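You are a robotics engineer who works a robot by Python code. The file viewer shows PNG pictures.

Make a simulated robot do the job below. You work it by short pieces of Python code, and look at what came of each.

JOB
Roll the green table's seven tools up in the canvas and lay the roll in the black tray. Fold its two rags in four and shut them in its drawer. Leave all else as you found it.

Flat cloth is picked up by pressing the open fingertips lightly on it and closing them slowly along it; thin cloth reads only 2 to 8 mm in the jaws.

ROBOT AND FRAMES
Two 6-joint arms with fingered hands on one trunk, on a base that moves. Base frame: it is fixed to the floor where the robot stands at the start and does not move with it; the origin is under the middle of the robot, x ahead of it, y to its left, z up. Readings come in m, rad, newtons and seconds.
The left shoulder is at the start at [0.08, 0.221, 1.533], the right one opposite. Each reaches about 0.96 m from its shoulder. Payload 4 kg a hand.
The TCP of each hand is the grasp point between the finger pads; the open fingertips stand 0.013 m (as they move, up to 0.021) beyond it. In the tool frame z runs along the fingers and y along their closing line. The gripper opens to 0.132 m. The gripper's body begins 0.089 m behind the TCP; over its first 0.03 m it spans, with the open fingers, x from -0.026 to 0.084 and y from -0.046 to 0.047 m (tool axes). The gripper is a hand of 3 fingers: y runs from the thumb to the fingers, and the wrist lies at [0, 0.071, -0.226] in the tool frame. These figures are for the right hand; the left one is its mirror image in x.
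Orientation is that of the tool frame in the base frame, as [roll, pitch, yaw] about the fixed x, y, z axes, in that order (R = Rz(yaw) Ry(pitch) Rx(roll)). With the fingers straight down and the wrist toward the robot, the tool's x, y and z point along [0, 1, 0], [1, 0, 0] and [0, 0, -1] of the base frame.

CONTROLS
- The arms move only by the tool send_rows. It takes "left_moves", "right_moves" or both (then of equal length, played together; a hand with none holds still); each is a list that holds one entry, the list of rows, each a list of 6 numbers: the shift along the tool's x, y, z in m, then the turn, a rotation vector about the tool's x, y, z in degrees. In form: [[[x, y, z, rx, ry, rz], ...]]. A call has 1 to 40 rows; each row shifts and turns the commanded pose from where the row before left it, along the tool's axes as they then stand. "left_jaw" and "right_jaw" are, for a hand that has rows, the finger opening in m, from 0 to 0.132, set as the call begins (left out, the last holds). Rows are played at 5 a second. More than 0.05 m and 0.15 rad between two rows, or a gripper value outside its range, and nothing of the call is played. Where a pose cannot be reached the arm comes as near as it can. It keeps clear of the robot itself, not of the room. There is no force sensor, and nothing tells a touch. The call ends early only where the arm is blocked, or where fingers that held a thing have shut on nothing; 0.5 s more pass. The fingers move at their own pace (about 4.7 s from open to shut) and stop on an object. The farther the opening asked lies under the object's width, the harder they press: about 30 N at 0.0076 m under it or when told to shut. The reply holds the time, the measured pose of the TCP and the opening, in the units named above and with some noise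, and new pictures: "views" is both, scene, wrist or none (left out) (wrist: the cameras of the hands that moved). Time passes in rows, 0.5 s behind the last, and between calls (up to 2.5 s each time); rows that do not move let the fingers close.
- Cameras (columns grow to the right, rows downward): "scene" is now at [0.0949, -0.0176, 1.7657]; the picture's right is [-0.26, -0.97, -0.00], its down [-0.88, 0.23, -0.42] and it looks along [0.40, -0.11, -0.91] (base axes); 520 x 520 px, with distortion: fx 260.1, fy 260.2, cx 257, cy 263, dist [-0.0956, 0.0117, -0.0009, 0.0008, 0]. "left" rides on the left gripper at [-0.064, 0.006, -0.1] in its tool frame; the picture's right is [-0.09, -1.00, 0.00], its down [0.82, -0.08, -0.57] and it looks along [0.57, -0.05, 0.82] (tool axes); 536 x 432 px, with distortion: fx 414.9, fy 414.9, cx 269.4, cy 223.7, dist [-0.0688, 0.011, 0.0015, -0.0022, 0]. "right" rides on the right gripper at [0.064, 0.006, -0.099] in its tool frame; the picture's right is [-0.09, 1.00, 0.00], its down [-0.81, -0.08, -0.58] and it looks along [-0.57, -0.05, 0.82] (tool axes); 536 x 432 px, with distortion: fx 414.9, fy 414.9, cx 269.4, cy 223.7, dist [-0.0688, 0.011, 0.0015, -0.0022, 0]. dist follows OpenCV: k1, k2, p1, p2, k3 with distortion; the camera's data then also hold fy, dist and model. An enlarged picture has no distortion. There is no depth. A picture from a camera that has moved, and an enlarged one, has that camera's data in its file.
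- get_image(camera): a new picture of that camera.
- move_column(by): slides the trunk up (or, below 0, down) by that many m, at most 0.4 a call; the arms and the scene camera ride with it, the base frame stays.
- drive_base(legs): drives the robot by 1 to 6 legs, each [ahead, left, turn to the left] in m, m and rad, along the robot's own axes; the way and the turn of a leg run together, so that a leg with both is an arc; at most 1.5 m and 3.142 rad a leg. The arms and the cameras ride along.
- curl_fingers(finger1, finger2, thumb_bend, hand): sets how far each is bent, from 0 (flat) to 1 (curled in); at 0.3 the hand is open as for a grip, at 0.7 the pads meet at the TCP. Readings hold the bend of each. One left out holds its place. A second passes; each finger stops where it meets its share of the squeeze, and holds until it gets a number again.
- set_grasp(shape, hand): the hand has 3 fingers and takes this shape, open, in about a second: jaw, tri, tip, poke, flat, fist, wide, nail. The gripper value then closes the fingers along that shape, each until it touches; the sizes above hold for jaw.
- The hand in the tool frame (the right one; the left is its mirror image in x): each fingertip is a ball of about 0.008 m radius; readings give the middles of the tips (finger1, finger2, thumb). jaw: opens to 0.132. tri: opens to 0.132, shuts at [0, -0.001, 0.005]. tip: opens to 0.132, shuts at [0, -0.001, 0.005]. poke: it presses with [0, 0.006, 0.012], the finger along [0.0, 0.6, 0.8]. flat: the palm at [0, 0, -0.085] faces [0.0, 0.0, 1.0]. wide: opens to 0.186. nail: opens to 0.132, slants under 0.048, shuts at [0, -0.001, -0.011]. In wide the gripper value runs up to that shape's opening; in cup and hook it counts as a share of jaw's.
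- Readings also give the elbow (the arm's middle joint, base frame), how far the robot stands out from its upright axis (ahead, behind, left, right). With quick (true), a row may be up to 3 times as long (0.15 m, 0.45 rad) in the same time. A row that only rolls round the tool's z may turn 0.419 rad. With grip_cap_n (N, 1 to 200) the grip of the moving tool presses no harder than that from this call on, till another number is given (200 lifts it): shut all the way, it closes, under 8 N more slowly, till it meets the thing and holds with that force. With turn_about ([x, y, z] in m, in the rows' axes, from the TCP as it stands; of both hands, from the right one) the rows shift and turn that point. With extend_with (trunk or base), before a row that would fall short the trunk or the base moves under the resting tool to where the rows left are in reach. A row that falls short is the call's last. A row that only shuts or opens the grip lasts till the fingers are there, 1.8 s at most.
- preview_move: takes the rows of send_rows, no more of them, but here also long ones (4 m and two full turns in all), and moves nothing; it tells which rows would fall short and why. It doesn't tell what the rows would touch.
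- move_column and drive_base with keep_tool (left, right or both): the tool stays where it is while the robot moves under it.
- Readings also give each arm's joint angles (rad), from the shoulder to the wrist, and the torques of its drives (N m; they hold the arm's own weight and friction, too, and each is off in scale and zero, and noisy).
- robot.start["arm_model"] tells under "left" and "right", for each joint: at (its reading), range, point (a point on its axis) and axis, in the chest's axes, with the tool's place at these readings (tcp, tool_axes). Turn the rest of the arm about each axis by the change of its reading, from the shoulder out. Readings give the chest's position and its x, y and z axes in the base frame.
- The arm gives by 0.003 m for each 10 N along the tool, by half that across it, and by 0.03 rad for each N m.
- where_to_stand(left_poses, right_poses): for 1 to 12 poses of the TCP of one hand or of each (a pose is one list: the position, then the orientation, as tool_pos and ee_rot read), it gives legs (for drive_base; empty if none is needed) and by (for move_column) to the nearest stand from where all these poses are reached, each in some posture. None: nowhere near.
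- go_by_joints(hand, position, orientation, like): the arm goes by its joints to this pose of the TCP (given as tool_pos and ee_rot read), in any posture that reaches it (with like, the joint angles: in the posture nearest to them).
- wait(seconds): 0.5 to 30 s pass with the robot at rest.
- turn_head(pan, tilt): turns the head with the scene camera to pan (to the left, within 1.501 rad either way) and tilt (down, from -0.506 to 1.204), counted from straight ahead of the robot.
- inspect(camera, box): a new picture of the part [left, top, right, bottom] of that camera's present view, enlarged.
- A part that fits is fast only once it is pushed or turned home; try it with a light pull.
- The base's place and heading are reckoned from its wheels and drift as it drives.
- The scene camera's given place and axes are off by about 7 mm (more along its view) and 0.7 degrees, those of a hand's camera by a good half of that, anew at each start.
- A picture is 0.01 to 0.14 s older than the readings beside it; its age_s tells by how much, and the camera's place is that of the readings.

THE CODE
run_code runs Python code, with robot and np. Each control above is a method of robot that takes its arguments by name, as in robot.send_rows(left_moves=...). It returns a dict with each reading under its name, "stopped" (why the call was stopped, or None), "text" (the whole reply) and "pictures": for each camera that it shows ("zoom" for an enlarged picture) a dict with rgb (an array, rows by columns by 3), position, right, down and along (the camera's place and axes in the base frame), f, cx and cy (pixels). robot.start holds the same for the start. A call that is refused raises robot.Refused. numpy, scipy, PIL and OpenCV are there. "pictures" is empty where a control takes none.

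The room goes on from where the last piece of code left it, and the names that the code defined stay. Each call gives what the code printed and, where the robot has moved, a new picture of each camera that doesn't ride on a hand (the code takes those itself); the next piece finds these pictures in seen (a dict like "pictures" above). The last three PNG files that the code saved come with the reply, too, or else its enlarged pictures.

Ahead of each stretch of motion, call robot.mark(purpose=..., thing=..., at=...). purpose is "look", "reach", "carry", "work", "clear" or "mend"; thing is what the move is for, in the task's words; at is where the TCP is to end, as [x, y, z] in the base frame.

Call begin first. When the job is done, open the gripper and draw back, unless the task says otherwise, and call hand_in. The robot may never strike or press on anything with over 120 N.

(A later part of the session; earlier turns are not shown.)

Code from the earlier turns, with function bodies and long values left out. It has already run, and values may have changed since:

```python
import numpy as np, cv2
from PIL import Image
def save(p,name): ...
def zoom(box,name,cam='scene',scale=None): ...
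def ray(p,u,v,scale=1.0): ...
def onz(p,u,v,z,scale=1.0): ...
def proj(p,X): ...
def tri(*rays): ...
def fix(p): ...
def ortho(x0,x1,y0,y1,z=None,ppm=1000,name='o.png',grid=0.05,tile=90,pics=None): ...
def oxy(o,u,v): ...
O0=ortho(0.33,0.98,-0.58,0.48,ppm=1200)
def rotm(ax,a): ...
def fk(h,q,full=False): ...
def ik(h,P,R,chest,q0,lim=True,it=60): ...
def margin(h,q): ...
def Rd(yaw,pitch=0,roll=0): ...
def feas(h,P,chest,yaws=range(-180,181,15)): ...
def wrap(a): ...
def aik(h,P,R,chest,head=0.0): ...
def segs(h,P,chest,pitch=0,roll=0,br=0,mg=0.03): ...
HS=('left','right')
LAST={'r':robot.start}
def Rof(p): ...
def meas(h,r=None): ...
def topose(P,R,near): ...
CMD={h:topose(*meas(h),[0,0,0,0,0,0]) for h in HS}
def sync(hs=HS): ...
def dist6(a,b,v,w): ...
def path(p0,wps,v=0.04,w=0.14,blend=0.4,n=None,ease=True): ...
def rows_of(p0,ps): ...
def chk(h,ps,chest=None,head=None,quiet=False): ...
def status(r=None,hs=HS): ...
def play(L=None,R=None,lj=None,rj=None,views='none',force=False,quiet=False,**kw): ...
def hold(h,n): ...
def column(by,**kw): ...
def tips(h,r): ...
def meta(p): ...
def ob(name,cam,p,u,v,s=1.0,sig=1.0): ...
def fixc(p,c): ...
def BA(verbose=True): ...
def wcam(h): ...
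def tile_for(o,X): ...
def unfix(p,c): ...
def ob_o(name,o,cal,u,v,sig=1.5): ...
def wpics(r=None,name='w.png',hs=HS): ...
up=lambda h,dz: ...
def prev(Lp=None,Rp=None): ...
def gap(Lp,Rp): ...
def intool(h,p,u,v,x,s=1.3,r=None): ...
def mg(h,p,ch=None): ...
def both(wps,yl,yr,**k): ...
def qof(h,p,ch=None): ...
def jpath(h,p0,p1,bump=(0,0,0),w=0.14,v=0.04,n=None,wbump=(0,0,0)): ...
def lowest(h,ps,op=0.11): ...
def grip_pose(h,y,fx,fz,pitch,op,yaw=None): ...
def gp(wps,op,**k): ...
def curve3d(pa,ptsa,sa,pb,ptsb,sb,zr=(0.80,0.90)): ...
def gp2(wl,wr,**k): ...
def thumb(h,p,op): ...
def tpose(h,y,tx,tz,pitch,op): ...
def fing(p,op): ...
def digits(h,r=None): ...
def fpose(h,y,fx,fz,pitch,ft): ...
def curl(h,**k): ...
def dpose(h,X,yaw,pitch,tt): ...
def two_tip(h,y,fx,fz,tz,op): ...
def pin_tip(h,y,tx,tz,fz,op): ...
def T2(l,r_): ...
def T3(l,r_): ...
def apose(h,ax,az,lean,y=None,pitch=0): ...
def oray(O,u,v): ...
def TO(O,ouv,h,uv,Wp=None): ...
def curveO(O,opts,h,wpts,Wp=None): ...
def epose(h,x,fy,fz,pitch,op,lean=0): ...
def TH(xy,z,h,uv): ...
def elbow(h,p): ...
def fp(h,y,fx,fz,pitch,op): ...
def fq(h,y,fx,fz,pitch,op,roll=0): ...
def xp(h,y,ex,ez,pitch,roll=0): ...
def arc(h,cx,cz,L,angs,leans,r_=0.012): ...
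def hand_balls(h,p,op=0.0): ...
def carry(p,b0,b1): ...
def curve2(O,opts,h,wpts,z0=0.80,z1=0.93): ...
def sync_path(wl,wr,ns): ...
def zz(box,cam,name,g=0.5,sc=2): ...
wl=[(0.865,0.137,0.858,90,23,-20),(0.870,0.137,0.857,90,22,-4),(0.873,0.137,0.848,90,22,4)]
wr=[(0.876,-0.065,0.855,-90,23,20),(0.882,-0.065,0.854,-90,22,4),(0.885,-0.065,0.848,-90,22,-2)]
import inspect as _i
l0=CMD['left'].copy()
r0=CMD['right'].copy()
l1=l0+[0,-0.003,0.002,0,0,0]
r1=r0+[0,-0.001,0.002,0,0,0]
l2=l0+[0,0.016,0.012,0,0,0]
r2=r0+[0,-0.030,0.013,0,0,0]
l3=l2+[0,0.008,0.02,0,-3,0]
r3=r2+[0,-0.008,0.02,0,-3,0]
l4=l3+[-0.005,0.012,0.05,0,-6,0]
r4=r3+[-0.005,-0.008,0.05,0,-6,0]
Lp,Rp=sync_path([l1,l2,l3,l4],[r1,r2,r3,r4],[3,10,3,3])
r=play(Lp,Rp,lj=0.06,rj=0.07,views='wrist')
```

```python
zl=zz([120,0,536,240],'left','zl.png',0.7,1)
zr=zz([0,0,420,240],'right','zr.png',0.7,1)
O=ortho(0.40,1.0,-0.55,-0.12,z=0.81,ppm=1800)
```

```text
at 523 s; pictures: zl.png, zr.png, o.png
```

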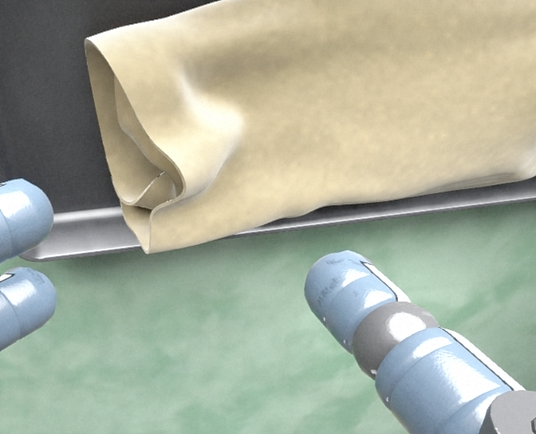

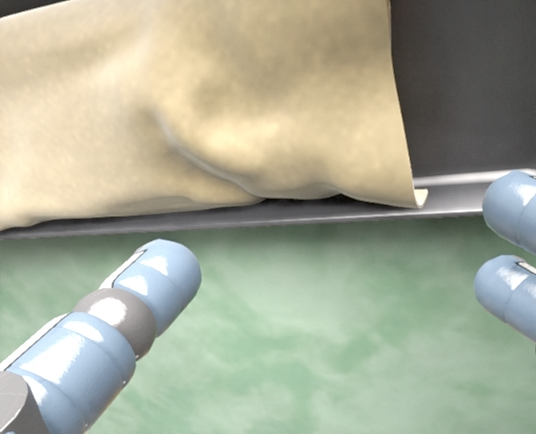

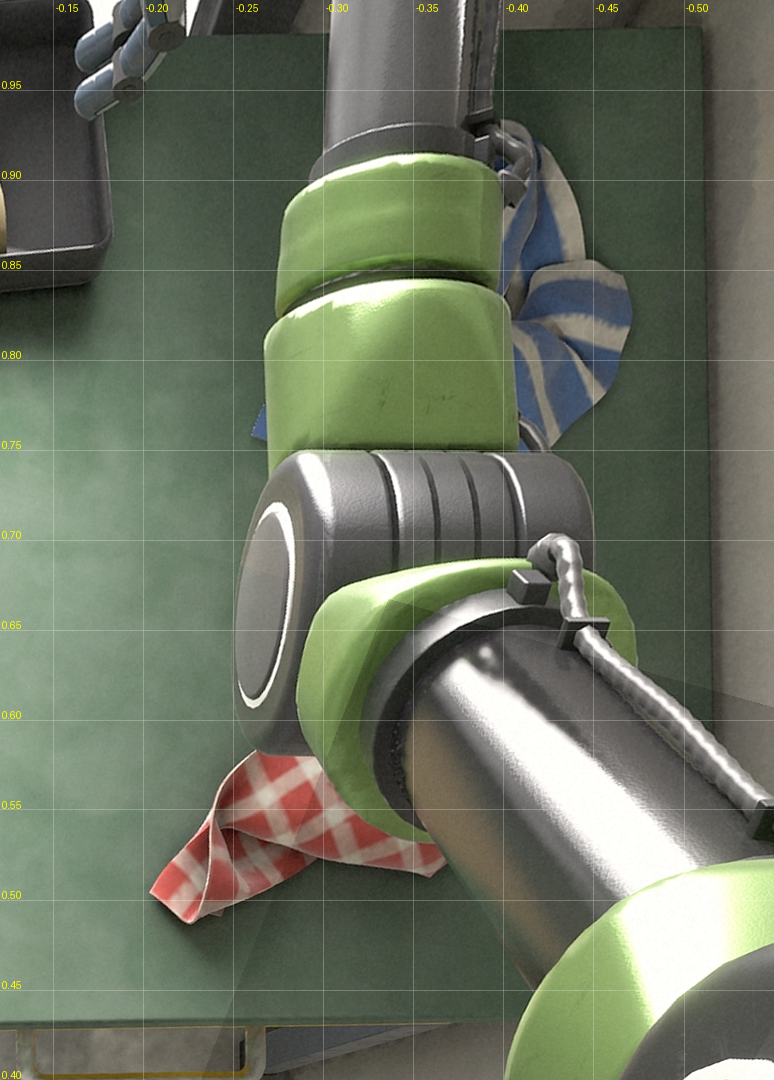

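```python
import os,glob
print(os.getcwd())
for f in sorted(glob.glob('*.png'),key=os.path.getmtime): print(f,Image.open(f).size)
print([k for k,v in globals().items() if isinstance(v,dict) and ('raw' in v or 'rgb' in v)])
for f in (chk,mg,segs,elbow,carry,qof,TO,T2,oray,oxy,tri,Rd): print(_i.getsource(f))
```

```text
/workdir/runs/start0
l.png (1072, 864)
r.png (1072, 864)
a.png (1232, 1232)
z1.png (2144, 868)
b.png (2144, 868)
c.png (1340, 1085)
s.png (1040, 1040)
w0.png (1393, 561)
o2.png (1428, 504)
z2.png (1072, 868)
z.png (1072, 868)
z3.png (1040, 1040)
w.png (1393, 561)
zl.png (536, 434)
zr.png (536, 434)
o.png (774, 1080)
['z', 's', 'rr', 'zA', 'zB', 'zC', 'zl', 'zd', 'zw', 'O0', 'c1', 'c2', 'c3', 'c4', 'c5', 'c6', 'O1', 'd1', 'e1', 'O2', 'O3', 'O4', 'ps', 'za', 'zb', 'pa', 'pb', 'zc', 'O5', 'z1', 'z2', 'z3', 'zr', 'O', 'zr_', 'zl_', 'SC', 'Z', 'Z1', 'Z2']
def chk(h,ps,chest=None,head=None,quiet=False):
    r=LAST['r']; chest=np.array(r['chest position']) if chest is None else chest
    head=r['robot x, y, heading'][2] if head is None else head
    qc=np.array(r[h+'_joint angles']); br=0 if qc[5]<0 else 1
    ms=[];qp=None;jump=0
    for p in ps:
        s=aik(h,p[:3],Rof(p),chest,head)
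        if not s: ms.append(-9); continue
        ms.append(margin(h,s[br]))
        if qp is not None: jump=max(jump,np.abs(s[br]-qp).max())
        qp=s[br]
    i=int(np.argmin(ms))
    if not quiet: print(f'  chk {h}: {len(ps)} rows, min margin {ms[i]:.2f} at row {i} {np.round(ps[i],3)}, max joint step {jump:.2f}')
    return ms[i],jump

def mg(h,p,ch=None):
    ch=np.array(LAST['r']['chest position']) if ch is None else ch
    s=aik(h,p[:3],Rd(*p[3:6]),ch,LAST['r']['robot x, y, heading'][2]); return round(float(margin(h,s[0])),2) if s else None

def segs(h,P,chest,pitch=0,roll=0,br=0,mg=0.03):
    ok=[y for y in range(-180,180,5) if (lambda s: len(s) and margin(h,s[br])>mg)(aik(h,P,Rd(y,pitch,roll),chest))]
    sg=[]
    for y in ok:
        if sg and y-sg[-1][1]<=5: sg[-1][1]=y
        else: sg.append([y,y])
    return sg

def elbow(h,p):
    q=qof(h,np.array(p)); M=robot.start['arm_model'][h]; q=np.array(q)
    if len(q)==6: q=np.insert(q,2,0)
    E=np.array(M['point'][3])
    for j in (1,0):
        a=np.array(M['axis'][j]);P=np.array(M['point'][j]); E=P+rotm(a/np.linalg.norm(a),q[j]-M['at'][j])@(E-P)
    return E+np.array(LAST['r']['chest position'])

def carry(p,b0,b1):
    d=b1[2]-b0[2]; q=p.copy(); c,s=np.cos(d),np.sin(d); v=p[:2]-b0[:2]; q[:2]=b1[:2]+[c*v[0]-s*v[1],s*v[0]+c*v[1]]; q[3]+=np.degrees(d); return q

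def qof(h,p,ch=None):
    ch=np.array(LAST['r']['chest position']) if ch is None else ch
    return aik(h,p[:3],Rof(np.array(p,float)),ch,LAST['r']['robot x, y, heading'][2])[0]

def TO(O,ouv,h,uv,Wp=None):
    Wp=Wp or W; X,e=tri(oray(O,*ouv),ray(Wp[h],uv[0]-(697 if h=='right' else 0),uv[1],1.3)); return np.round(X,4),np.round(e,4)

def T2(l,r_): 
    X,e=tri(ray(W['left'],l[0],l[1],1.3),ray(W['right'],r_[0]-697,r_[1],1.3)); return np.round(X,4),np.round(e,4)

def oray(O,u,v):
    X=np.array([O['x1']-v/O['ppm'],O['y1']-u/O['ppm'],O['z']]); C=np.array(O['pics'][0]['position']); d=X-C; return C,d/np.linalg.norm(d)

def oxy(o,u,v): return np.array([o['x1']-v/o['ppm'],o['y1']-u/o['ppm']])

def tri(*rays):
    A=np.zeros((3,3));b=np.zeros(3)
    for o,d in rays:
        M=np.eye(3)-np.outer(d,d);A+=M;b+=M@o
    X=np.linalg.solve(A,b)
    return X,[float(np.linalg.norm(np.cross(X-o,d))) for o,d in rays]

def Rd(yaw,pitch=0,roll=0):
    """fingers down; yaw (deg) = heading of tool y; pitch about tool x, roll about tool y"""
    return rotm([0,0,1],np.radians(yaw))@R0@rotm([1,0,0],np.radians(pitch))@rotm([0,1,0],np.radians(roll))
at 523 s; pictures: none, as the robot has not moved
```

```python
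for k in ['O0','O1','O2','O3','O4','O5','c1','c2','c3','c4','c5','c6','d1','e1','SC']:
    v=globals()[k]
    if 'raw' in v: print(k,v['raw'].shape,v['x1'],v['y1'],v['ppm'],v['z'],len(v['pics']),np.round(v['pics'][0]['position'],3))
    else: print(k,np.array(v['rgb']).shape,np.round(v['position'],3))
Oa=ortho(0.42,1.0,-0.53,-0.12,z=0.81,ppm=1800,pics=O0['pics'],name='o.png')
```

```text
O0 (779, 1272, 3) 0.98 0.48 1200 0.802 10 [ 0.095 -0.018  1.766]
O1 (806, 1326, 3) 1.0 0.46 1300 0.798 6 [ 0.327 -0.016  1.815]
O2 (504, 1428, 3) 0.93 0.2 4200 0.833 5 [ 0.33  -0.017  1.66 ]
O3 (968, 968, 3) 0.86 0.2 2200 0.803 4 [ 0.315 -0.016  1.661]
O4 (831, 1040, 3) 0.85 0.18 2600 0.815 4 [ 0.318 -0.016  1.66 ]
O5 (728, 1040, 3) 0.8 0.18 2600 0.81 4 [ 0.317 -0.016  1.66 ]
c1 (520, 520, 3) [ 0.094 -0.016  1.806]
c2 (434, 536, 3) [ 0.345 -0.212  1.03 ]
c3 (520, 520, 3) [ 0.094 -0.016  1.806]
c4 (520, 520, 3) [ 0.094 -0.016  1.806]
c5 (434, 536, 3) [ 0.345 -0.212  1.03 ]
c6 (434, 536, 3) [0.493 0.271 1.029]
d1 (520, 520, 3) [ 0.324 -0.017  1.805]
e1 (520, 520, 3) [ 0.314 -0.016  1.806]
SC (520, 520, 3) [ 0.317 -0.016  1.66 ]
at 523 s; pictures: o.png
```

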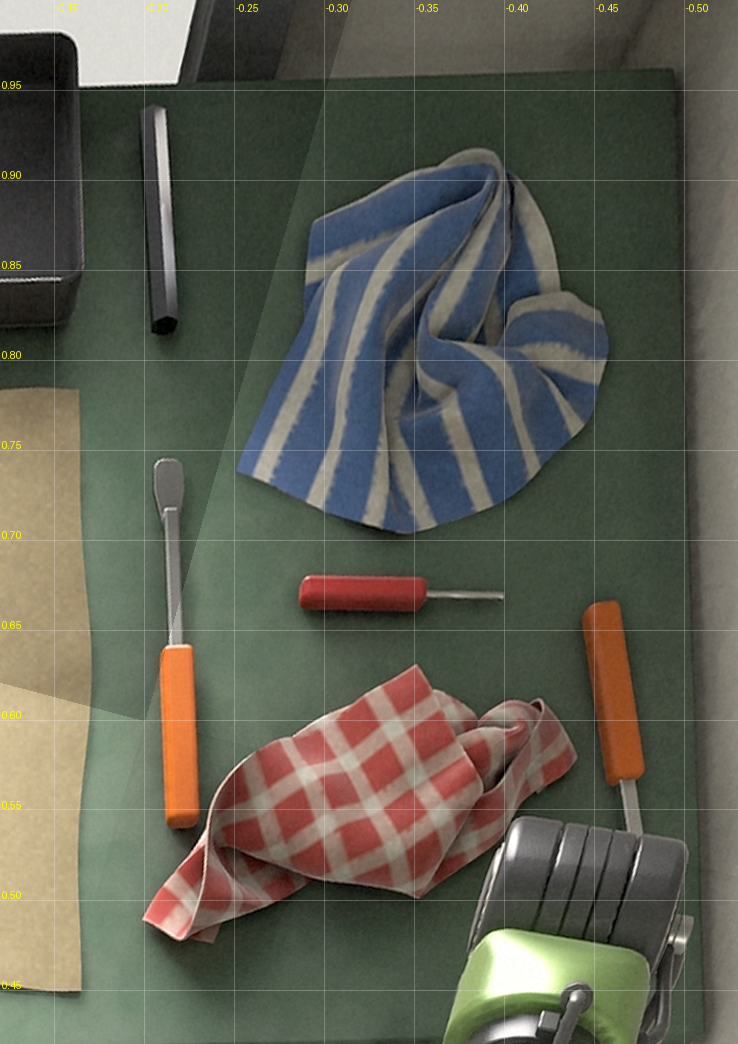

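```python
for bx in (0.05,0.14,0.23):
  for cz in (1.417,1.50,1.585):
    ch=np.array([bx+0.005,0,cz]); print('base',bx,'chest z',cz)
    for x in (0.46,0.60,0.75):
        print('   x',x,[ (z,segs('left',np.array([x,0.14,z]),ch)) for z in (0.815,1.0,1.15)])
```

```text
base 0.05 chest z 1.417
   x 0.46 [(0.815, [[-180, -90], [60, 155], [175, 175]]), (1.0, [[-180, -130], [100, 155]]), (1.15, [])]
   x 0.6 [(0.815, [[-180, -70], [50, 160]]), (1.0, [[-175, -110], [95, 155]]), (1.15, [[-170, -160], [140, 150]])]
   x 0.75 [(0.815, [[-180, -110], [95, 165]]), (1.0, [[-175, -85], [70, 160]]), (1.15, [[-175, -110], [95, 160]])]
base 0.05 chest z 1.5
   x 0.46 [(0.815, [[-180, -60], [35, 160], [175, 175]]), (1.0, [[-180, -110], [80, 155], [175, 175]]), (1.15, [[-180, -150], [120, 150]])]
   x 0.6 [(0.815, [[-180, 160]]), (1.0, [[-180, -95], [75, 160]]), (1.15, [[-175, -125], [110, 155]])]
   x 0.75 [(0.815, [[-180, -175], [160, 165]]), (1.0, [[-175, -65], [50, 160]]), (1.15, [[-175, -100], [85, 160]])]
base 0.05 chest z 1.585
   x 0.46 [(0.815, [[-180, 160], [170, 175]]), (1.0, [[-180, -90], [65, 155], [175, 175]]), (1.15, [[-180, -125], [95, 155]])]
   x 0.6 [(0.815, [[-180, -110], [90, 165], [175, 175]]), (1.0, [[-180, -75], [55, 160]]), (1.15, [[-180, -110], [90, 160]])]
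   x 0.75 [(0.815, []), (1.0, [[-180, -100], [85, 165]]), (1.15, [[-175, -80], [65, 160]])]
base 0.14 chest z 1.417
   x 0.46 [(0.815, [[-180, -95], [55, 155], [170, 175]]), (1.0, [[-145, -135], [100, 105]]), (1.15, [])]
   x 0.6 [(0.815, [[-180, -85], [60, 160], [175, 175]]), (1.0, [[-180, -125], [100, 155]]), (1.15, [])]
   x 0.75 [(0.815, [[-180, -30], [15, 160]]), (1.0, [[-175, -105], [85, 160]]), (1.15, [[-170, -135], [120, 155]])]
base 0.14 chest z 1.5
   x 0.46 [(0.815, [[-180, -70], [30, 155], [170, 175]]), (1.0, [[-180, -115], [80, 150], [170, 175]]), (1.15, [])]
   x 0.6 [(0.815, [[-180, -50], [25, 160], [175, 175]]), (1.0, [[-180, -105], [80, 155]]), (1.15, [[-175, -140], [120, 155]])]
   x 0.75 [(0.815, [[-180, -85], [70, 165]]), (1.0, [[-180, -85], [70, 160]]), (1.15, [[-175, -115], [100, 155]])]
base 0.14 chest z 1.585
   x 0.46 [(0.815, [[-180, 155], [165, 175]]), (1.0, [[-180, -100], [60, 155], [170, 175]]), (1.15, [[-160, -130], [95, 125]])]
   x 0.6 [(0.815, [[-180, 160], [175, 175]]), (1.0, [[-180, -85], [65, 160], [175, 175]]), (1.15, [[-180, -120], [95, 155]])]
   x 0.75 [(0.815, [[-180, -165], [145, 165], [175, 175]]), (1.0, [[-180, -55], [40, 160]]), (1.15, [[-175, -100], [85, 160]])]
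base 0.23 chest z 1.417
   x 0.46 [(0.815, [[-180, -105], [50, 145], [155, 175]]), (1.0, []), (1.15, [])]
   x 0.6 [(0.815, [[-180, -90], [60, 155], [175, 175]]), (1.0, [[-180, -130], [100, 150], [175, 175]]), (1.15, [])]
   x 0.75 [(0.815, [[-180, -75], [55, 160]]), (1.0, [[-180, -115], [95, 155]]), (1.15, [])]
base 0.23 chest z 1.5
   x 0.46 [(0.815, [[-180, -80], [20, 145], [155, 175]]), (1.0, [[-180, -130], [70, 145], [160, 175]]), (1.15, [])]
   x 0.6 [(0.815, [[-180, -65], [35, 155], [170, 175]]), (1.0, [[-180, -115], [80, 155], [175, 175]]), (1.15, [])]
   x 0.75 [(0.815, [[-180, 160], [175, 175]]), (1.0, [[-180, -100], [80, 160]]), (1.15, [[-175, -130], [110, 155]])]
base 0.23 chest z 1.585
   x 0.46 [(0.815, [[-180, 145], [155, 175]]), (1.0, [[-180, -110], [50, 145], [160, 175]]), (1.15, [])]
   x 0.6 [(0.815, [[-180, 160], [170, 175]]), (1.0, [[-180, -95], [65, 155], [175, 175]]), (1.15, [[-180, -125], [95, 155], [175, 175]])]
   x 0.75 [(0.815, [[-180, -85], [65, 165], [175, 175]]), (1.0, [[-180, -80], [60, 160]]), (1.15, [[-180, -110], [90, 155]])]
at 523 s; pictures: none, as the robot has not moved
```

```python
Lp=path(CMD['left'],[(0.775,0.160,0.915,90,0,0),(0.775,0.152,0.823,90,0,0,0.03),(0.790,0.152,0.823,90,0,0,0.012),(0.818,0.152,0.823,90,0,0,0.005)],blend=0.35)
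Rp=path(CMD['right'],[(0.86,-0.20,0.955,-90,5,0),(0.865,-0.285,0.945,-90,0,0)],v=0.025)
print(len(Lp),len(Rp)); print([np.round(elbow('right',p),3) for p in Rp[::4]],np.round(elbow('right',Rp[-1]),3))
print(lowest('left',Lp,0.06)); print(np.round(np.array(Lp)[:,:3],3))
chk('left',Lp);chk('right',Rp); print(prev(Lp,Rp))
```

```text
13 9
[array([ 0.542, -0.228,  1.118]), array([ 0.528, -0.25 ,  1.109]), array([ 0.535, -0.275,  1.117])] [ 0.535 -0.275  1.117]
{'zmin': array([0.907, 0.904, 0.891, 0.862, 0.833, 0.81 , 0.81 , 0.81 , 0.81 , 0.81 , 0.81 , 0.81 , 0.81 ]), 'xmax': np.float64(0.9446495068426181), 'ymin': np.float64(0.06999999999999999)}
[[0.849 0.17  0.927]
 [0.811 0.165 0.921]
 [0.78  0.16  0.905]
 [0.775 0.157 0.875]
 [0.775 0.154 0.846]
 [0.779 0.152 0.823]
 [0.79  0.152 0.823]
 [0.796 0.152 0.823]
 [0.801 0.152 0.823]
 [0.806 0.152 0.823]
 [0.811 0.152 0.823]
 [0.816 0.152 0.823]
 [0.818 0.152 0.823]]
  chk left: 13 rows, min margin 0.17 at row 1 [ 0.811  0.165  0.921 90.     5.003  1.539], max joint step 0.21
  chk right: 9 rows, min margin 0.08 at row 8 [  0.865  -0.285   0.945 -90.      0.      0.   ], max joint step 0.05
True
at 523 s; pictures: scene
```

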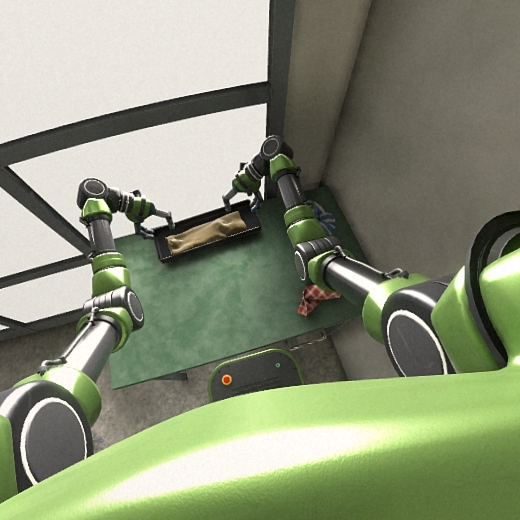

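```python
robot.mark(purpose='mend',thing='the black tray (slide it back to its place)',at=[0.818,0.152,0.823])
r=play(Lp,Rp,rj=0.04,views='wrist')
W=wpics(r)
O=ortho(0.70,1.02,-0.50,0.30,z=0.831,ppm=1600)
```

```text
left: pos [0.8166 0.1481 0.8226] err mm [-1.4 -3.9 -0.4] deg [-0.4  0.3  0. ] width 0.0605 bend [0.52, 0.52, 0.52]
  right: pos [ 0.8648 -0.2856  0.9443] err mm [-0.2 -0.6 -0.7] deg [0.2 0.  0.3] width 0.0397 bend [0.58, 0.58, 0.58]
  t 525.5 stopped None chest [0.2354, -0.0023, 1.4167]
at 526 s; pictures: scene, w.png, o.png
```

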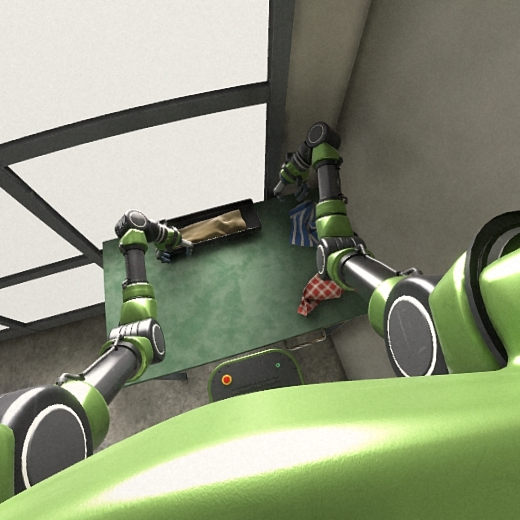

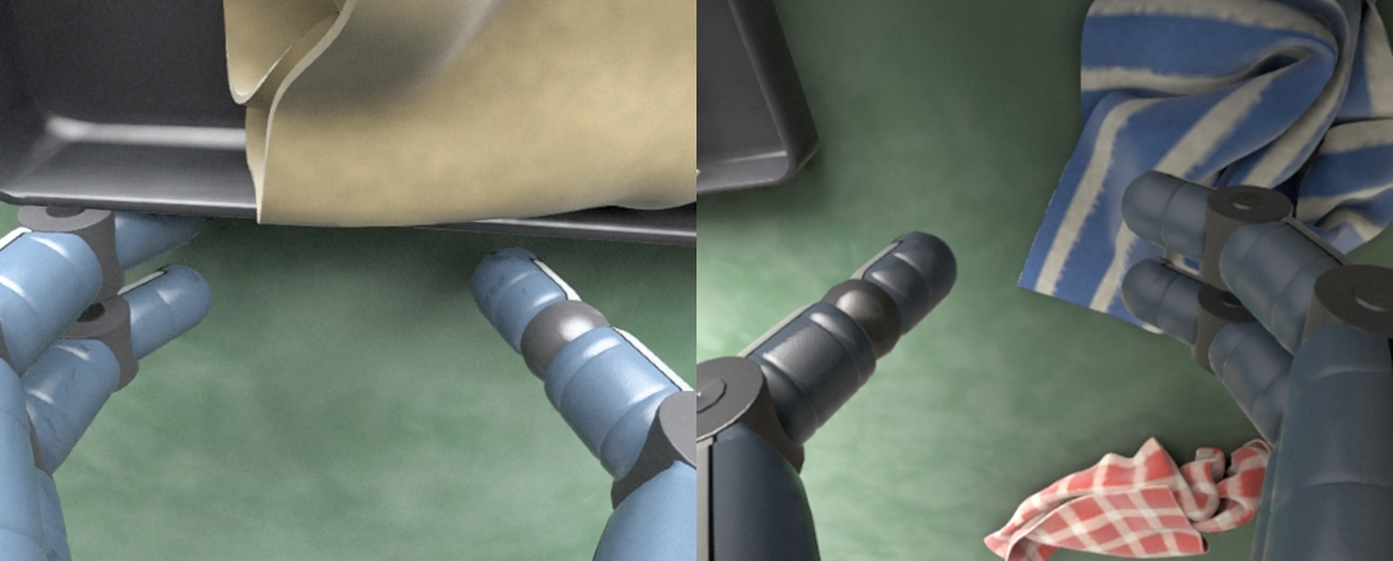

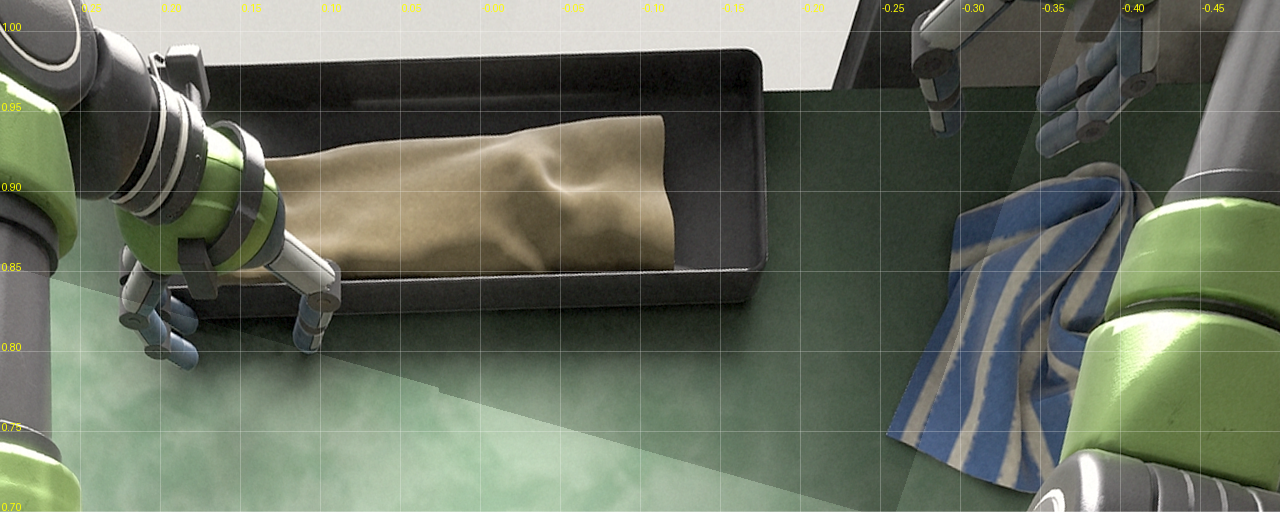

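```python
zB=zz([230,0,536,270],'right','zr.png',0.5,2)
O=ortho(0.70,0.98,-0.50,-0.22,z=0.801,ppm=3400,tile=50)
```

```text
at 526 s; pictures: zr.png, o.png
```

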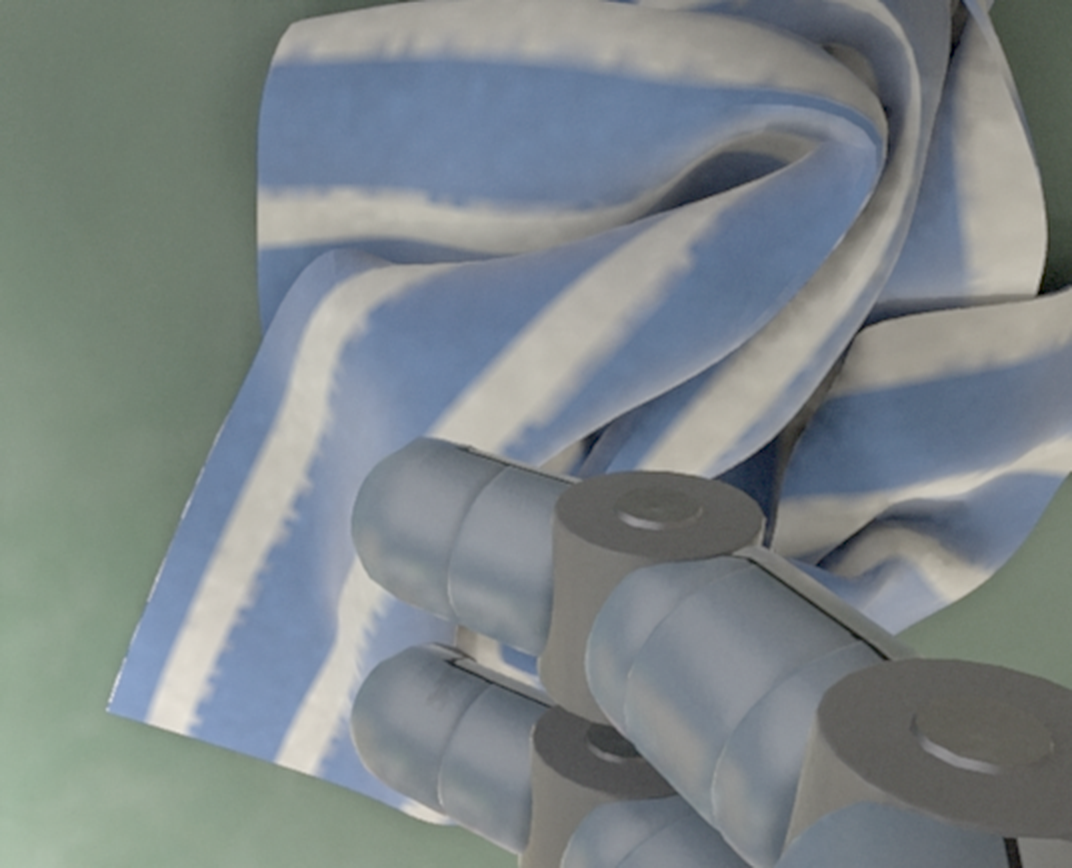

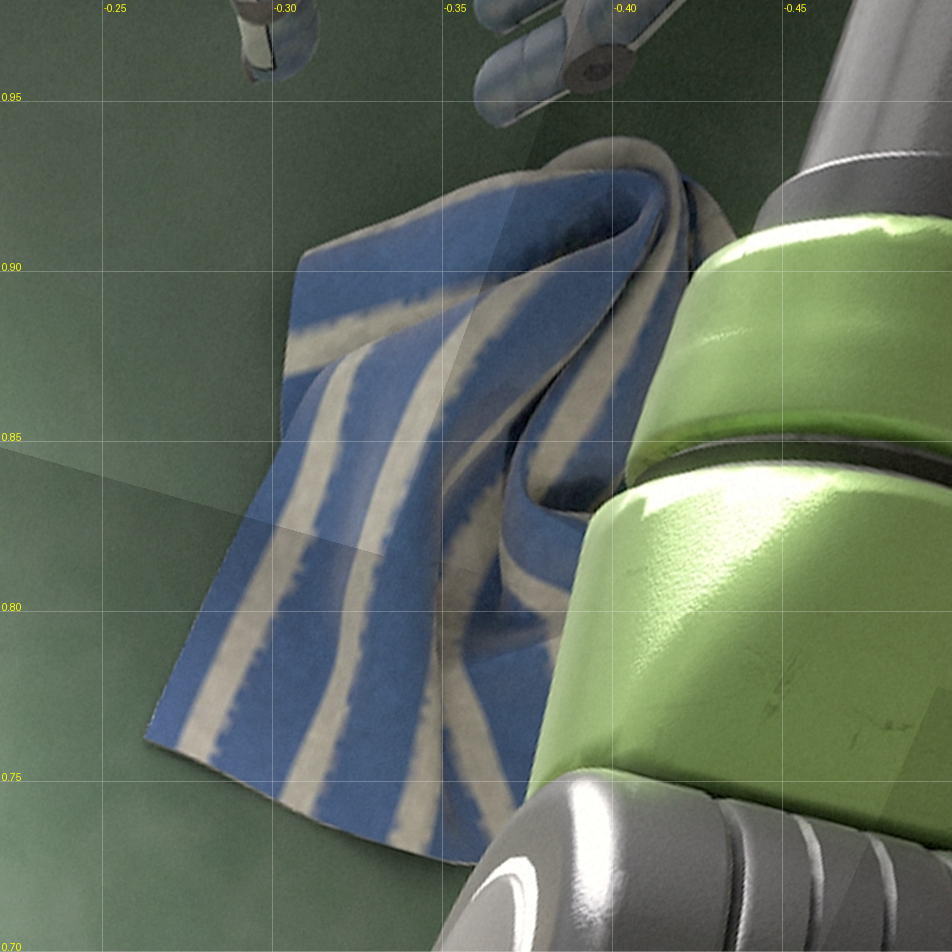

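```python
C1=onz(zB,108,711,0.802,2); print('C1',C1, oxy(O,145,740), onz(zB,265,340,0.81,2), onz(zB,318,775,0.803,2))
print(TO(O,(145,740),'right',(1019,287)), TO(O,(303,255),'right',(1092,8)), TO(O,(325,372),'right',(1105,93)))
def rng(h,P,ch,yaw=0,m=0.05):
    ok=[p for p in range(-80,45,5) if (mg(h,(*P,yaw,p,0),ch) or -9)>m]
    return (min(ok),max(ok)) if ok else None
for bx in (0.15,0.19,0.235):
  for cz in (1.45,1.50,1.55,1.585):
    ch=np.array([bx,0,cz])
    print(bx,cz,'C1',mg('left',(0.765,-0.29,0.814,65,0,0),ch),'C2',mg('right',(0.85,-0.31,0.82,-150,0,0),ch),mg('right',(0.85,-0.31,0.82,-90,0,0),ch),
      [rng('left',P,ch) for P in [(0.78,0.14,1.13),(0.65,0.14,0.97),(0.51,0.14,0.82),(0.63,0.14,0.92),(0.77,0.14,0.82)]])
```

```text
C1 [ 0.763  -0.2628  0.802 ] [ 0.7624 -0.2626] [ 0.8511 -0.303   0.81  ] [ 0.7408 -0.3119  0.803 ]
(array([ 0.762 , -0.2627,  0.8015]), array([0.0002, 0.0002])) (array([ 0.9007, -0.3077,  0.8072]), array([0.0006, 0.0006])) (array([ 0.8661, -0.3128,  0.8083]), array([0.0003, 0.0003]))
0.15 1.45 C1 None C2 0.61 None [(-80, -65), (-80, -45), (-80, -20), (-80, -40), (-80, -5)]
0.15 1.5 C1 None C2 None None [(-80, -60), (-80, -40), (-80, -15), (-80, -30), (-80, -15)]
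0.15 1.55 C1 None C2 None None [(-80, -50), (-80, -30), (-80, -5), (-80, -25), (-80, -25)]
0.15 1.585 C1 None C2 None None [(-80, -45), (-80, -25), (-80, 15), (-80, -15), (-70, -35)]
0.19 1.45 C1 None C2 0.84 None [(-80, -65), (-80, -45), (-80, -20), (-80, -40), (-80, -15)]
0.19 1.5 C1 None C2 0.62 None [(-80, -60), (-80, -40), (-80, -15), (-80, -30), (-80, -5)]
0.19 1.55 C1 None C2 None None [(-80, -50), (-80, -30), (-80, -5), (-80, -25), (-80, -15)]
0.19 1.585 C1 None C2 None None [(-80, -50), (-80, -25), (-80, 25), (-80, -15), (-75, -25)]
0.235 1.45 C1 None C2 0.81 0.42 [(-80, -65), (-80, -45), (-80, -20), (-80, -35), (-80, -20)]
0.235 1.5 C1 None C2 0.93 None [(-80, -60), (-80, -40), (-80, -10), (-80, -30), (-80, 5)]
0.235 1.55 C1 None C2 0.59 None [(-80, -55), (-80, -30), (-80, -5), (-80, -25), (-80, -5)]
0.235 1.585 C1 None C2 None None [(-80, -50), (-80, -25), (-80, 5), (-80, -20), (-80, -15)]
at 526 s; pictures: none, as the robot has not moved
```

```python
for by in (0,-0.06):
  for cz in (1.417,1.38,1.34,1.30):
    ch=np.array([0.2354,by,cz])
    print(by,cz,'C1',[(y,mg('left',(0.765,-0.29,0.814,y,0,0),ch)) for y in (55,65,80,90,110,130,155)],'C2',mg('right',(0.85,-0.31,0.82,-150,0,0),ch),mg('right',(0.85,-0.31,0.82,-90,0,0),ch))
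print(LAST['r']['text'])
```

```text
0 1.417 C1 [(55, None), (65, None), (80, None), (90, None), (110, None), (130, -0.08), (155, None)] C2 0.75 0.32
0 1.38 C1 [(55, None), (65, None), (80, None), (90, 0.38), (110, 0.46), (130, -0.1), (155, 0.52)] C2 0.7 0.23
0 1.34 C1 [(55, None), (65, None), (80, 0.56), (90, 0.67), (110, 0.39), (130, -0.1), (155, 0.44)] C2 0.64 0.14
0 1.3 C1 [(55, 0.34), (65, 0.57), (80, 0.75), (90, 0.76), (110, 0.34), (130, -0.11), (155, 0.39)] C2 0.59 0.05
-0.06 1.417 C1 [(55, None), (65, None), (80, 0.53), (90, 0.64), (110, 0.54), (130, 0.0), (155, 0.42)] C2 0.63 0.36
-0.06 1.38 C1 [(55, 0.4), (65, 0.59), (80, 0.76), (90, 0.84), (110, 0.48), (130, -0.01), (155, 0.36)] C2 0.57 0.27
-0.06 1.34 C1 [(55, 0.53), (65, 0.61), (80, 0.73), (90, 0.81), (110, 0.42), (130, -0.02), (155, 0.32)] C2 0.52 0.18
-0.06 1.3 C1 [(55, 0.43), (65, 0.51), (80, 0.63), (90, 0.71), (110, 0.38), (130, -0.03), (155, 0.28)] C2 0.48 0.1
time: 525.5
left_tool_pos: [0.8166, 0.1481, 0.8226]
left_ee_rot: [-3.135, -0.005, 3.142]
left_gripper_width: 0.0605
left_shape: jaw
left_bend: [0.52, 0.52, 0.52]
left_fingertips: [[-0.0115, 0.038, 0.0049], [0.0125, 0.0381, 0.0049], [-0.0004, -0.0397, 0.0042]]
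left_joint angles: [0.009, 0.335, 0.0, 1.271, 0.705, -1.602, 1.593]
left_joint torques: [0.07, 15.8, 0.05, 6.46, 0.65, 0.27, -0.11]
left_elbow: [0.472, 0.219, 1.075]
right_tool_pos: [0.8648, -0.2856, 0.9443]
right_ee_rot: [-3.138, 0.0, 0.005]
right_gripper_width: 0.0397
right_shape: jaw
right_bend: [0.58, 0.58, 0.58]
right_fingertips: [[0.0121, 0.0283, 0.005], [-0.0118, 0.0264, 0.0047], [-0.0001, -0.029, 0.0041]]
right_joint angles: [0.234, 0.548, 0.0, 1.293, 0.735, -1.93, 1.564]
right_joint torques: [-0.21, 13.21, -0.15, 5.63, 0.53, 0.02, -0.08]
right_elbow: [0.532, -0.277, 1.117]
left joints allow a turn about the tool's z of: [0.873, -1.222]
right joints allow a turn about the tool's z of: [1.571, -0.175]
trunk travel left (down, up): [-0.669, 0.171]
robot x, y, heading: [0.2309, -0.002, -0.002]
stands out: [0.72, 0.29, 0.29, 0.41]
chest position: [0.2354, -0.0023, 1.4167]
chest axes: [[1.0, -0.0044, -0.003], [0.0044, 1.0, 0.0003], [0.003, -0.0003, 1.0]]
head pan, tilt: [-0.26, 1.14]
at 526 s; pictures: none, as the robot has not moved
```

```python
zR=zz([205,315,455,432],'right','zr.png',0.9,2)
O=ortho(0.46,0.68,-0.46,-0.18,z=0.801,ppm=4000,tile=50)
Oa=ortho(0.44,0.66,-0.46,-0.18,z=0.81,ppm=4000,pics=O0['pics'],name='o2.png')
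```

```text
at 526 s; pictures: zr.png, o.png, o2.png
```

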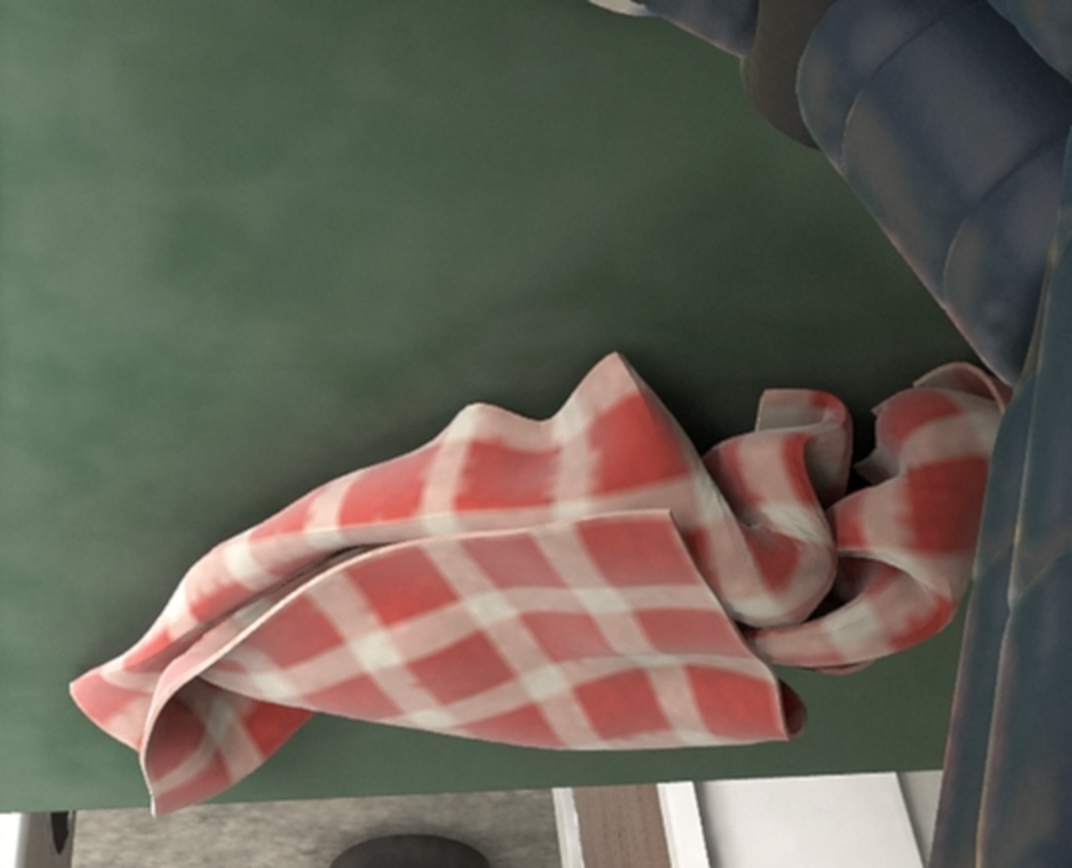

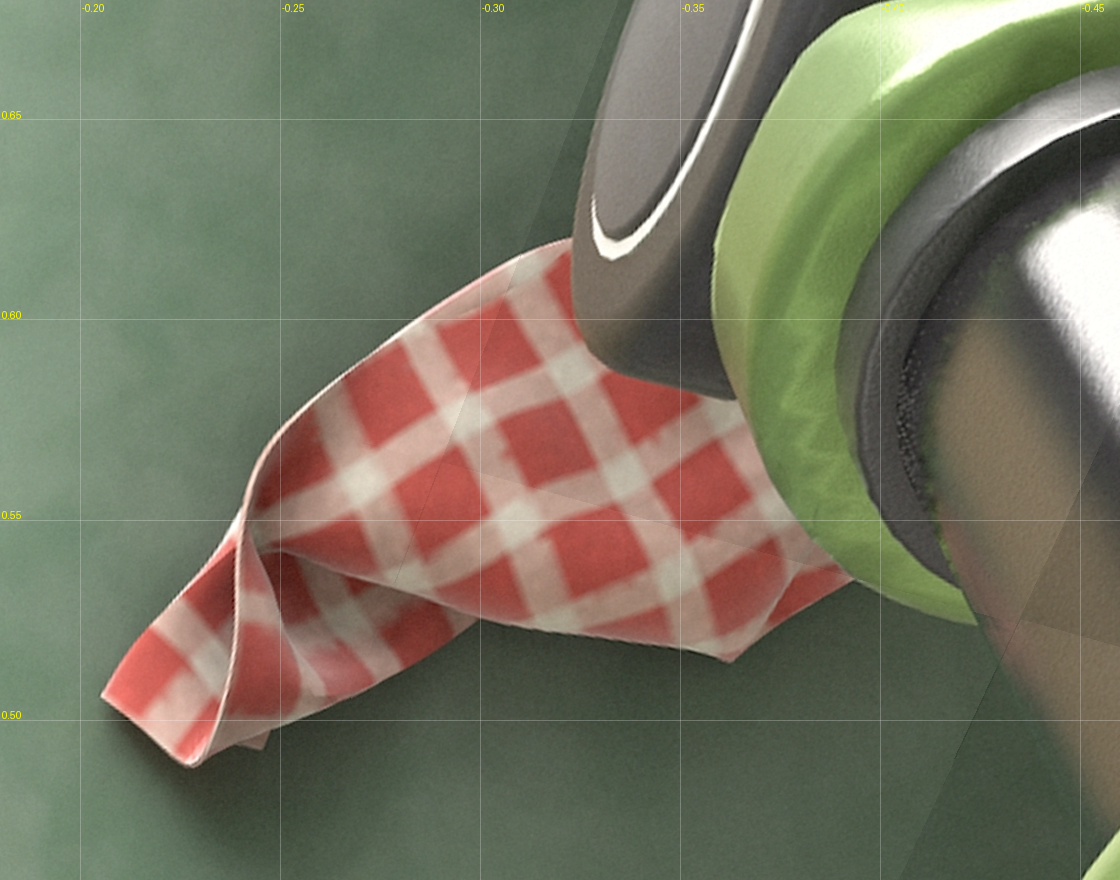

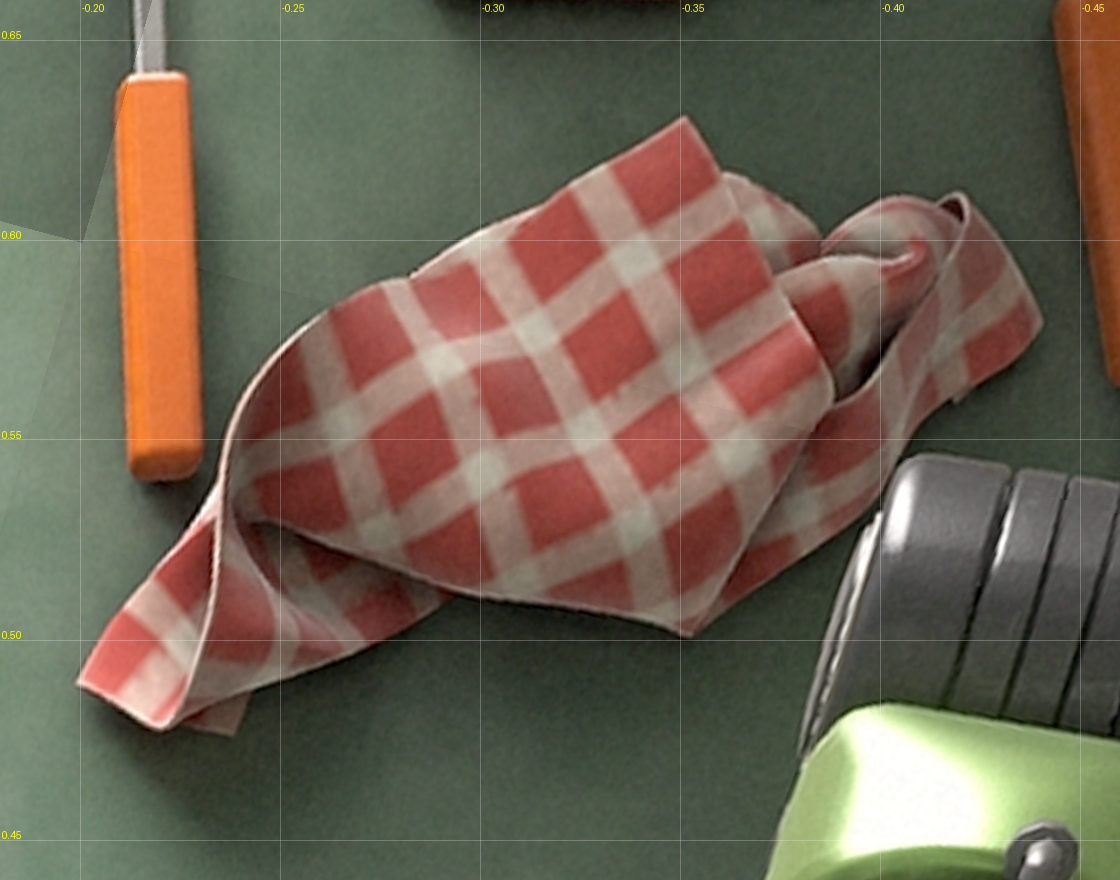

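```python
def TZ(O,ouv,Z,uv,sc=2):
    X,e=tri(oray(O,*ouv),ray(Z,uv[0],uv[1],sc)); return np.round(X,4),np.round(e,4)
for a,b in [((570,368),(487,610)),((622,470),(543,685)),((462,420),(378,652)),((730,415),(665,665)),((512,268),(420,540)),((410,325),(320,578)),((102,696),(70,686)),((190,767),(152,812)),((730,660),(790,740))]:
    print(a,b,TZ(O,a,zR,b))
for z in (0.83,0.84,0.85): print('B',onz(zR,668,511,z,2))
print('low layer tip',onz(zR,615,352,0.802,2),onz(zR,470,405,0.802,2),onz(zR,765,392,0.802,2))
for cz in (1.417,1.50,1.55,1.585):
    ch=np.array([0.2354,0,cz])
    print(cz,'B',[(p,segs('right',np.array([0.615,-0.34,0.845]),ch,p)) for p in (-15,0,20)],'\n    A',segs('left',np.array([0.52,-0.25,0.814]),ch))
```

```text
(570, 368) (487, 610) (array([ 0.579 , -0.3115,  0.8311]), array([0.0003, 0.0003]))
(622, 470) (543, 685) (array([ 0.5536, -0.3233,  0.8341]), array([0., 0.]))
(462, 420) (378, 652) (array([ 0.5662, -0.2861,  0.8318]), array([0.0006, 0.0006]))
(730, 415) (665, 665) (array([ 0.5659, -0.3487,  0.8375]), array([0.0008, 0.0008]))
(512, 268) (420, 540) (array([ 0.6036, -0.2979,  0.8296]), array([0.0004, 0.0004]))
(410, 325) (320, 578) (array([ 0.5901, -0.2747,  0.8283]), array([0.0006, 0.0006]))
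(102, 696) (70, 686) (array([ 0.5058, -0.2053,  0.802 ]), array([0., 0.]))
(190, 767) (152, 812) (array([ 0.4838, -0.2237,  0.8235]), array([0.0017, 0.0017]))
(730, 660) (790, 740) (array([ 0.5119, -0.3702,  0.8215]), array([0.0148, 0.0148]))
B [ 0.6106 -0.3492  0.83  ]
B [ 0.6253 -0.3466  0.84  ]
B [ 0.64  -0.344  0.85 ]
low layer tip [ 0.6274 -0.3422  0.802 ] [ 0.612  -0.3107  0.802 ] [ 0.6113 -0.3755  0.802 ]
1.417 B [(-15, [[-180, -90], [45, 145], [170, 175]]), (0, [[-180, -105], [60, 150], [170, 175]]), (20, [[-180, -115], [70, 155], [165, 175]])] 
    A [[-180, -115], [-20, 105], [125, 175]]
1.5 B [(-15, [[-180, -40], [-5, 145], [170, 175]]), (0, [[-180, -80], [40, 150], [165, 175]]), (20, [[-180, -100], [60, 175]])] 
    A [[-180, -130], [-5, 105], [120, 175]]
1.55 B [(-15, [[-180, 150], [170, 175]]), (0, [[-180, -60], [15, 150], [165, 175]]), (20, [[-180, -90], [45, 175]])] 
    A [[-180, -170], [35, 105], [120, 175]]
1.585 B [(-15, [[-180, 150], [170, 175]]), (0, [[-180, 150], [165, 175]]), (20, [[-180, -45], [0, 175]])] 
    A [[70, 110], [120, 160]]
at 526 s; pictures: none, as the robot has not moved
```

```python
def tp(tip,P,yaw,pitch,roll,op):
    o=np.array([0,-(op/2+0.009),0.004]) if tip=='thumb' else np.array([0,op/2+0.008,0.005])
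    return np.r_[np.array(P,float)-Rd(yaw,pitch,roll)@o,yaw,pitch,roll]
uv2=lambda a: np.array([np.cos(np.radians(a)),np.sin(np.radians(a)),0])
PB=np.array([0.6067,-0.338,0.829])
pre=tp('thumb',PB+uv2(25)*0.035+[0,0,0.028],-155,-20,0,0.05); print(pre)
Rp=path(CMD['right'],[(0.70,-0.325,0.93,-135,-12,0),pre],v=0.035)
Lp=path(CMD['left'],[(0.785,0.150,0.835,90,0,0,0.02),(0.72,0.09,0.90,90,6,0),(0.60,-0.07,0.92,90,12,0)],v=0.035)
print(len(Lp),len(Rp)); chk('left',Lp);chk('right',Rp); print(prev(Lp,Rp)); gap(Lp,Rp)
print(lowest('right',Rp,0.05)); print([np.round(elbow('right',p),3) for p in Rp[::3]])
```

```text
[   0.6107   -0.3361    0.8724 -155.      -20.        0.    ]
12 10
  chk left: 12 rows, min margin 0.29 at row 4 [ 0.73   0.098  0.888 90.     4.958  0.   ], max joint step 0.12
  chk right: 10 rows, min margin 0.09 at row 0 [  0.851  -0.288   0.944 -93.773  -1.006   0.   ], max joint step 0.15
True
  hands gap min 0.165 at row 11
{'zmin': array([0.93 , 0.926, 0.923, 0.919, 0.916, 0.91 , 0.897, 0.878, 0.858, 0.848]), 'xmax': np.float64(0.9407440846544437), 'ymin': np.float64(-0.4202290881104786)}
[array([ 0.519, -0.273,  1.106]), array([ 0.435, -0.257,  1.062]), array([ 0.361, -0.237,  1.044]), array([ 0.303, -0.219,  1.04 ])]
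at 526 s; pictures: scene
```

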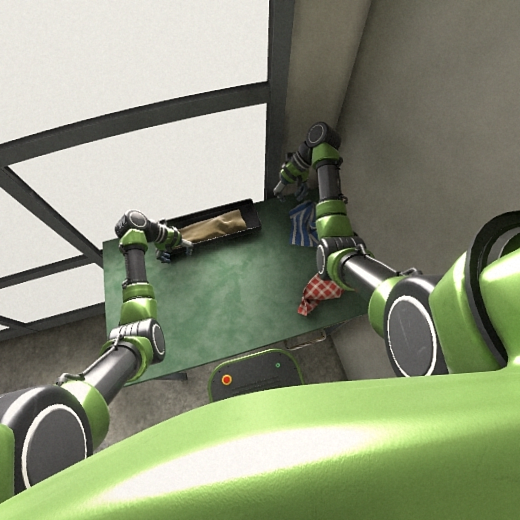

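```python
robot.mark(purpose='reach',thing='red rag (top corner)',at=[float(v) for v in pre[:3]])
r=play(Lp,Rp,lj=0.036,rj=0.05,views='wrist')
W=wpics(r)
O=ortho(0.46,0.70,-0.46,-0.18,z=0.801,ppm=3600,tile=50)
print(np.round(tips('right',r),4))
```

```text
left: pos [ 0.5997 -0.0739  0.9214] err mm [-0.3 -3.9  1.4] deg [0.2 0.4 0.1] width 0.0357 bend [0.59, 0.59, 0.59]
  right: pos [ 0.6106 -0.3375  0.8722] err mm [-0.1 -1.4 -0.2] deg [-0.1 -0.1  0.3] width 0.0499 bend [0.55, 0.55, 0.55]
  t 528.5 stopped None chest [0.2332, -0.0027, 1.4168]
[[ 0.5862 -0.3626  0.8788]
 [ 0.576  -0.34    0.8788]
 [ 0.638  -0.3241  0.8567]]
at 529 s; pictures: scene, w.png, o.png
```

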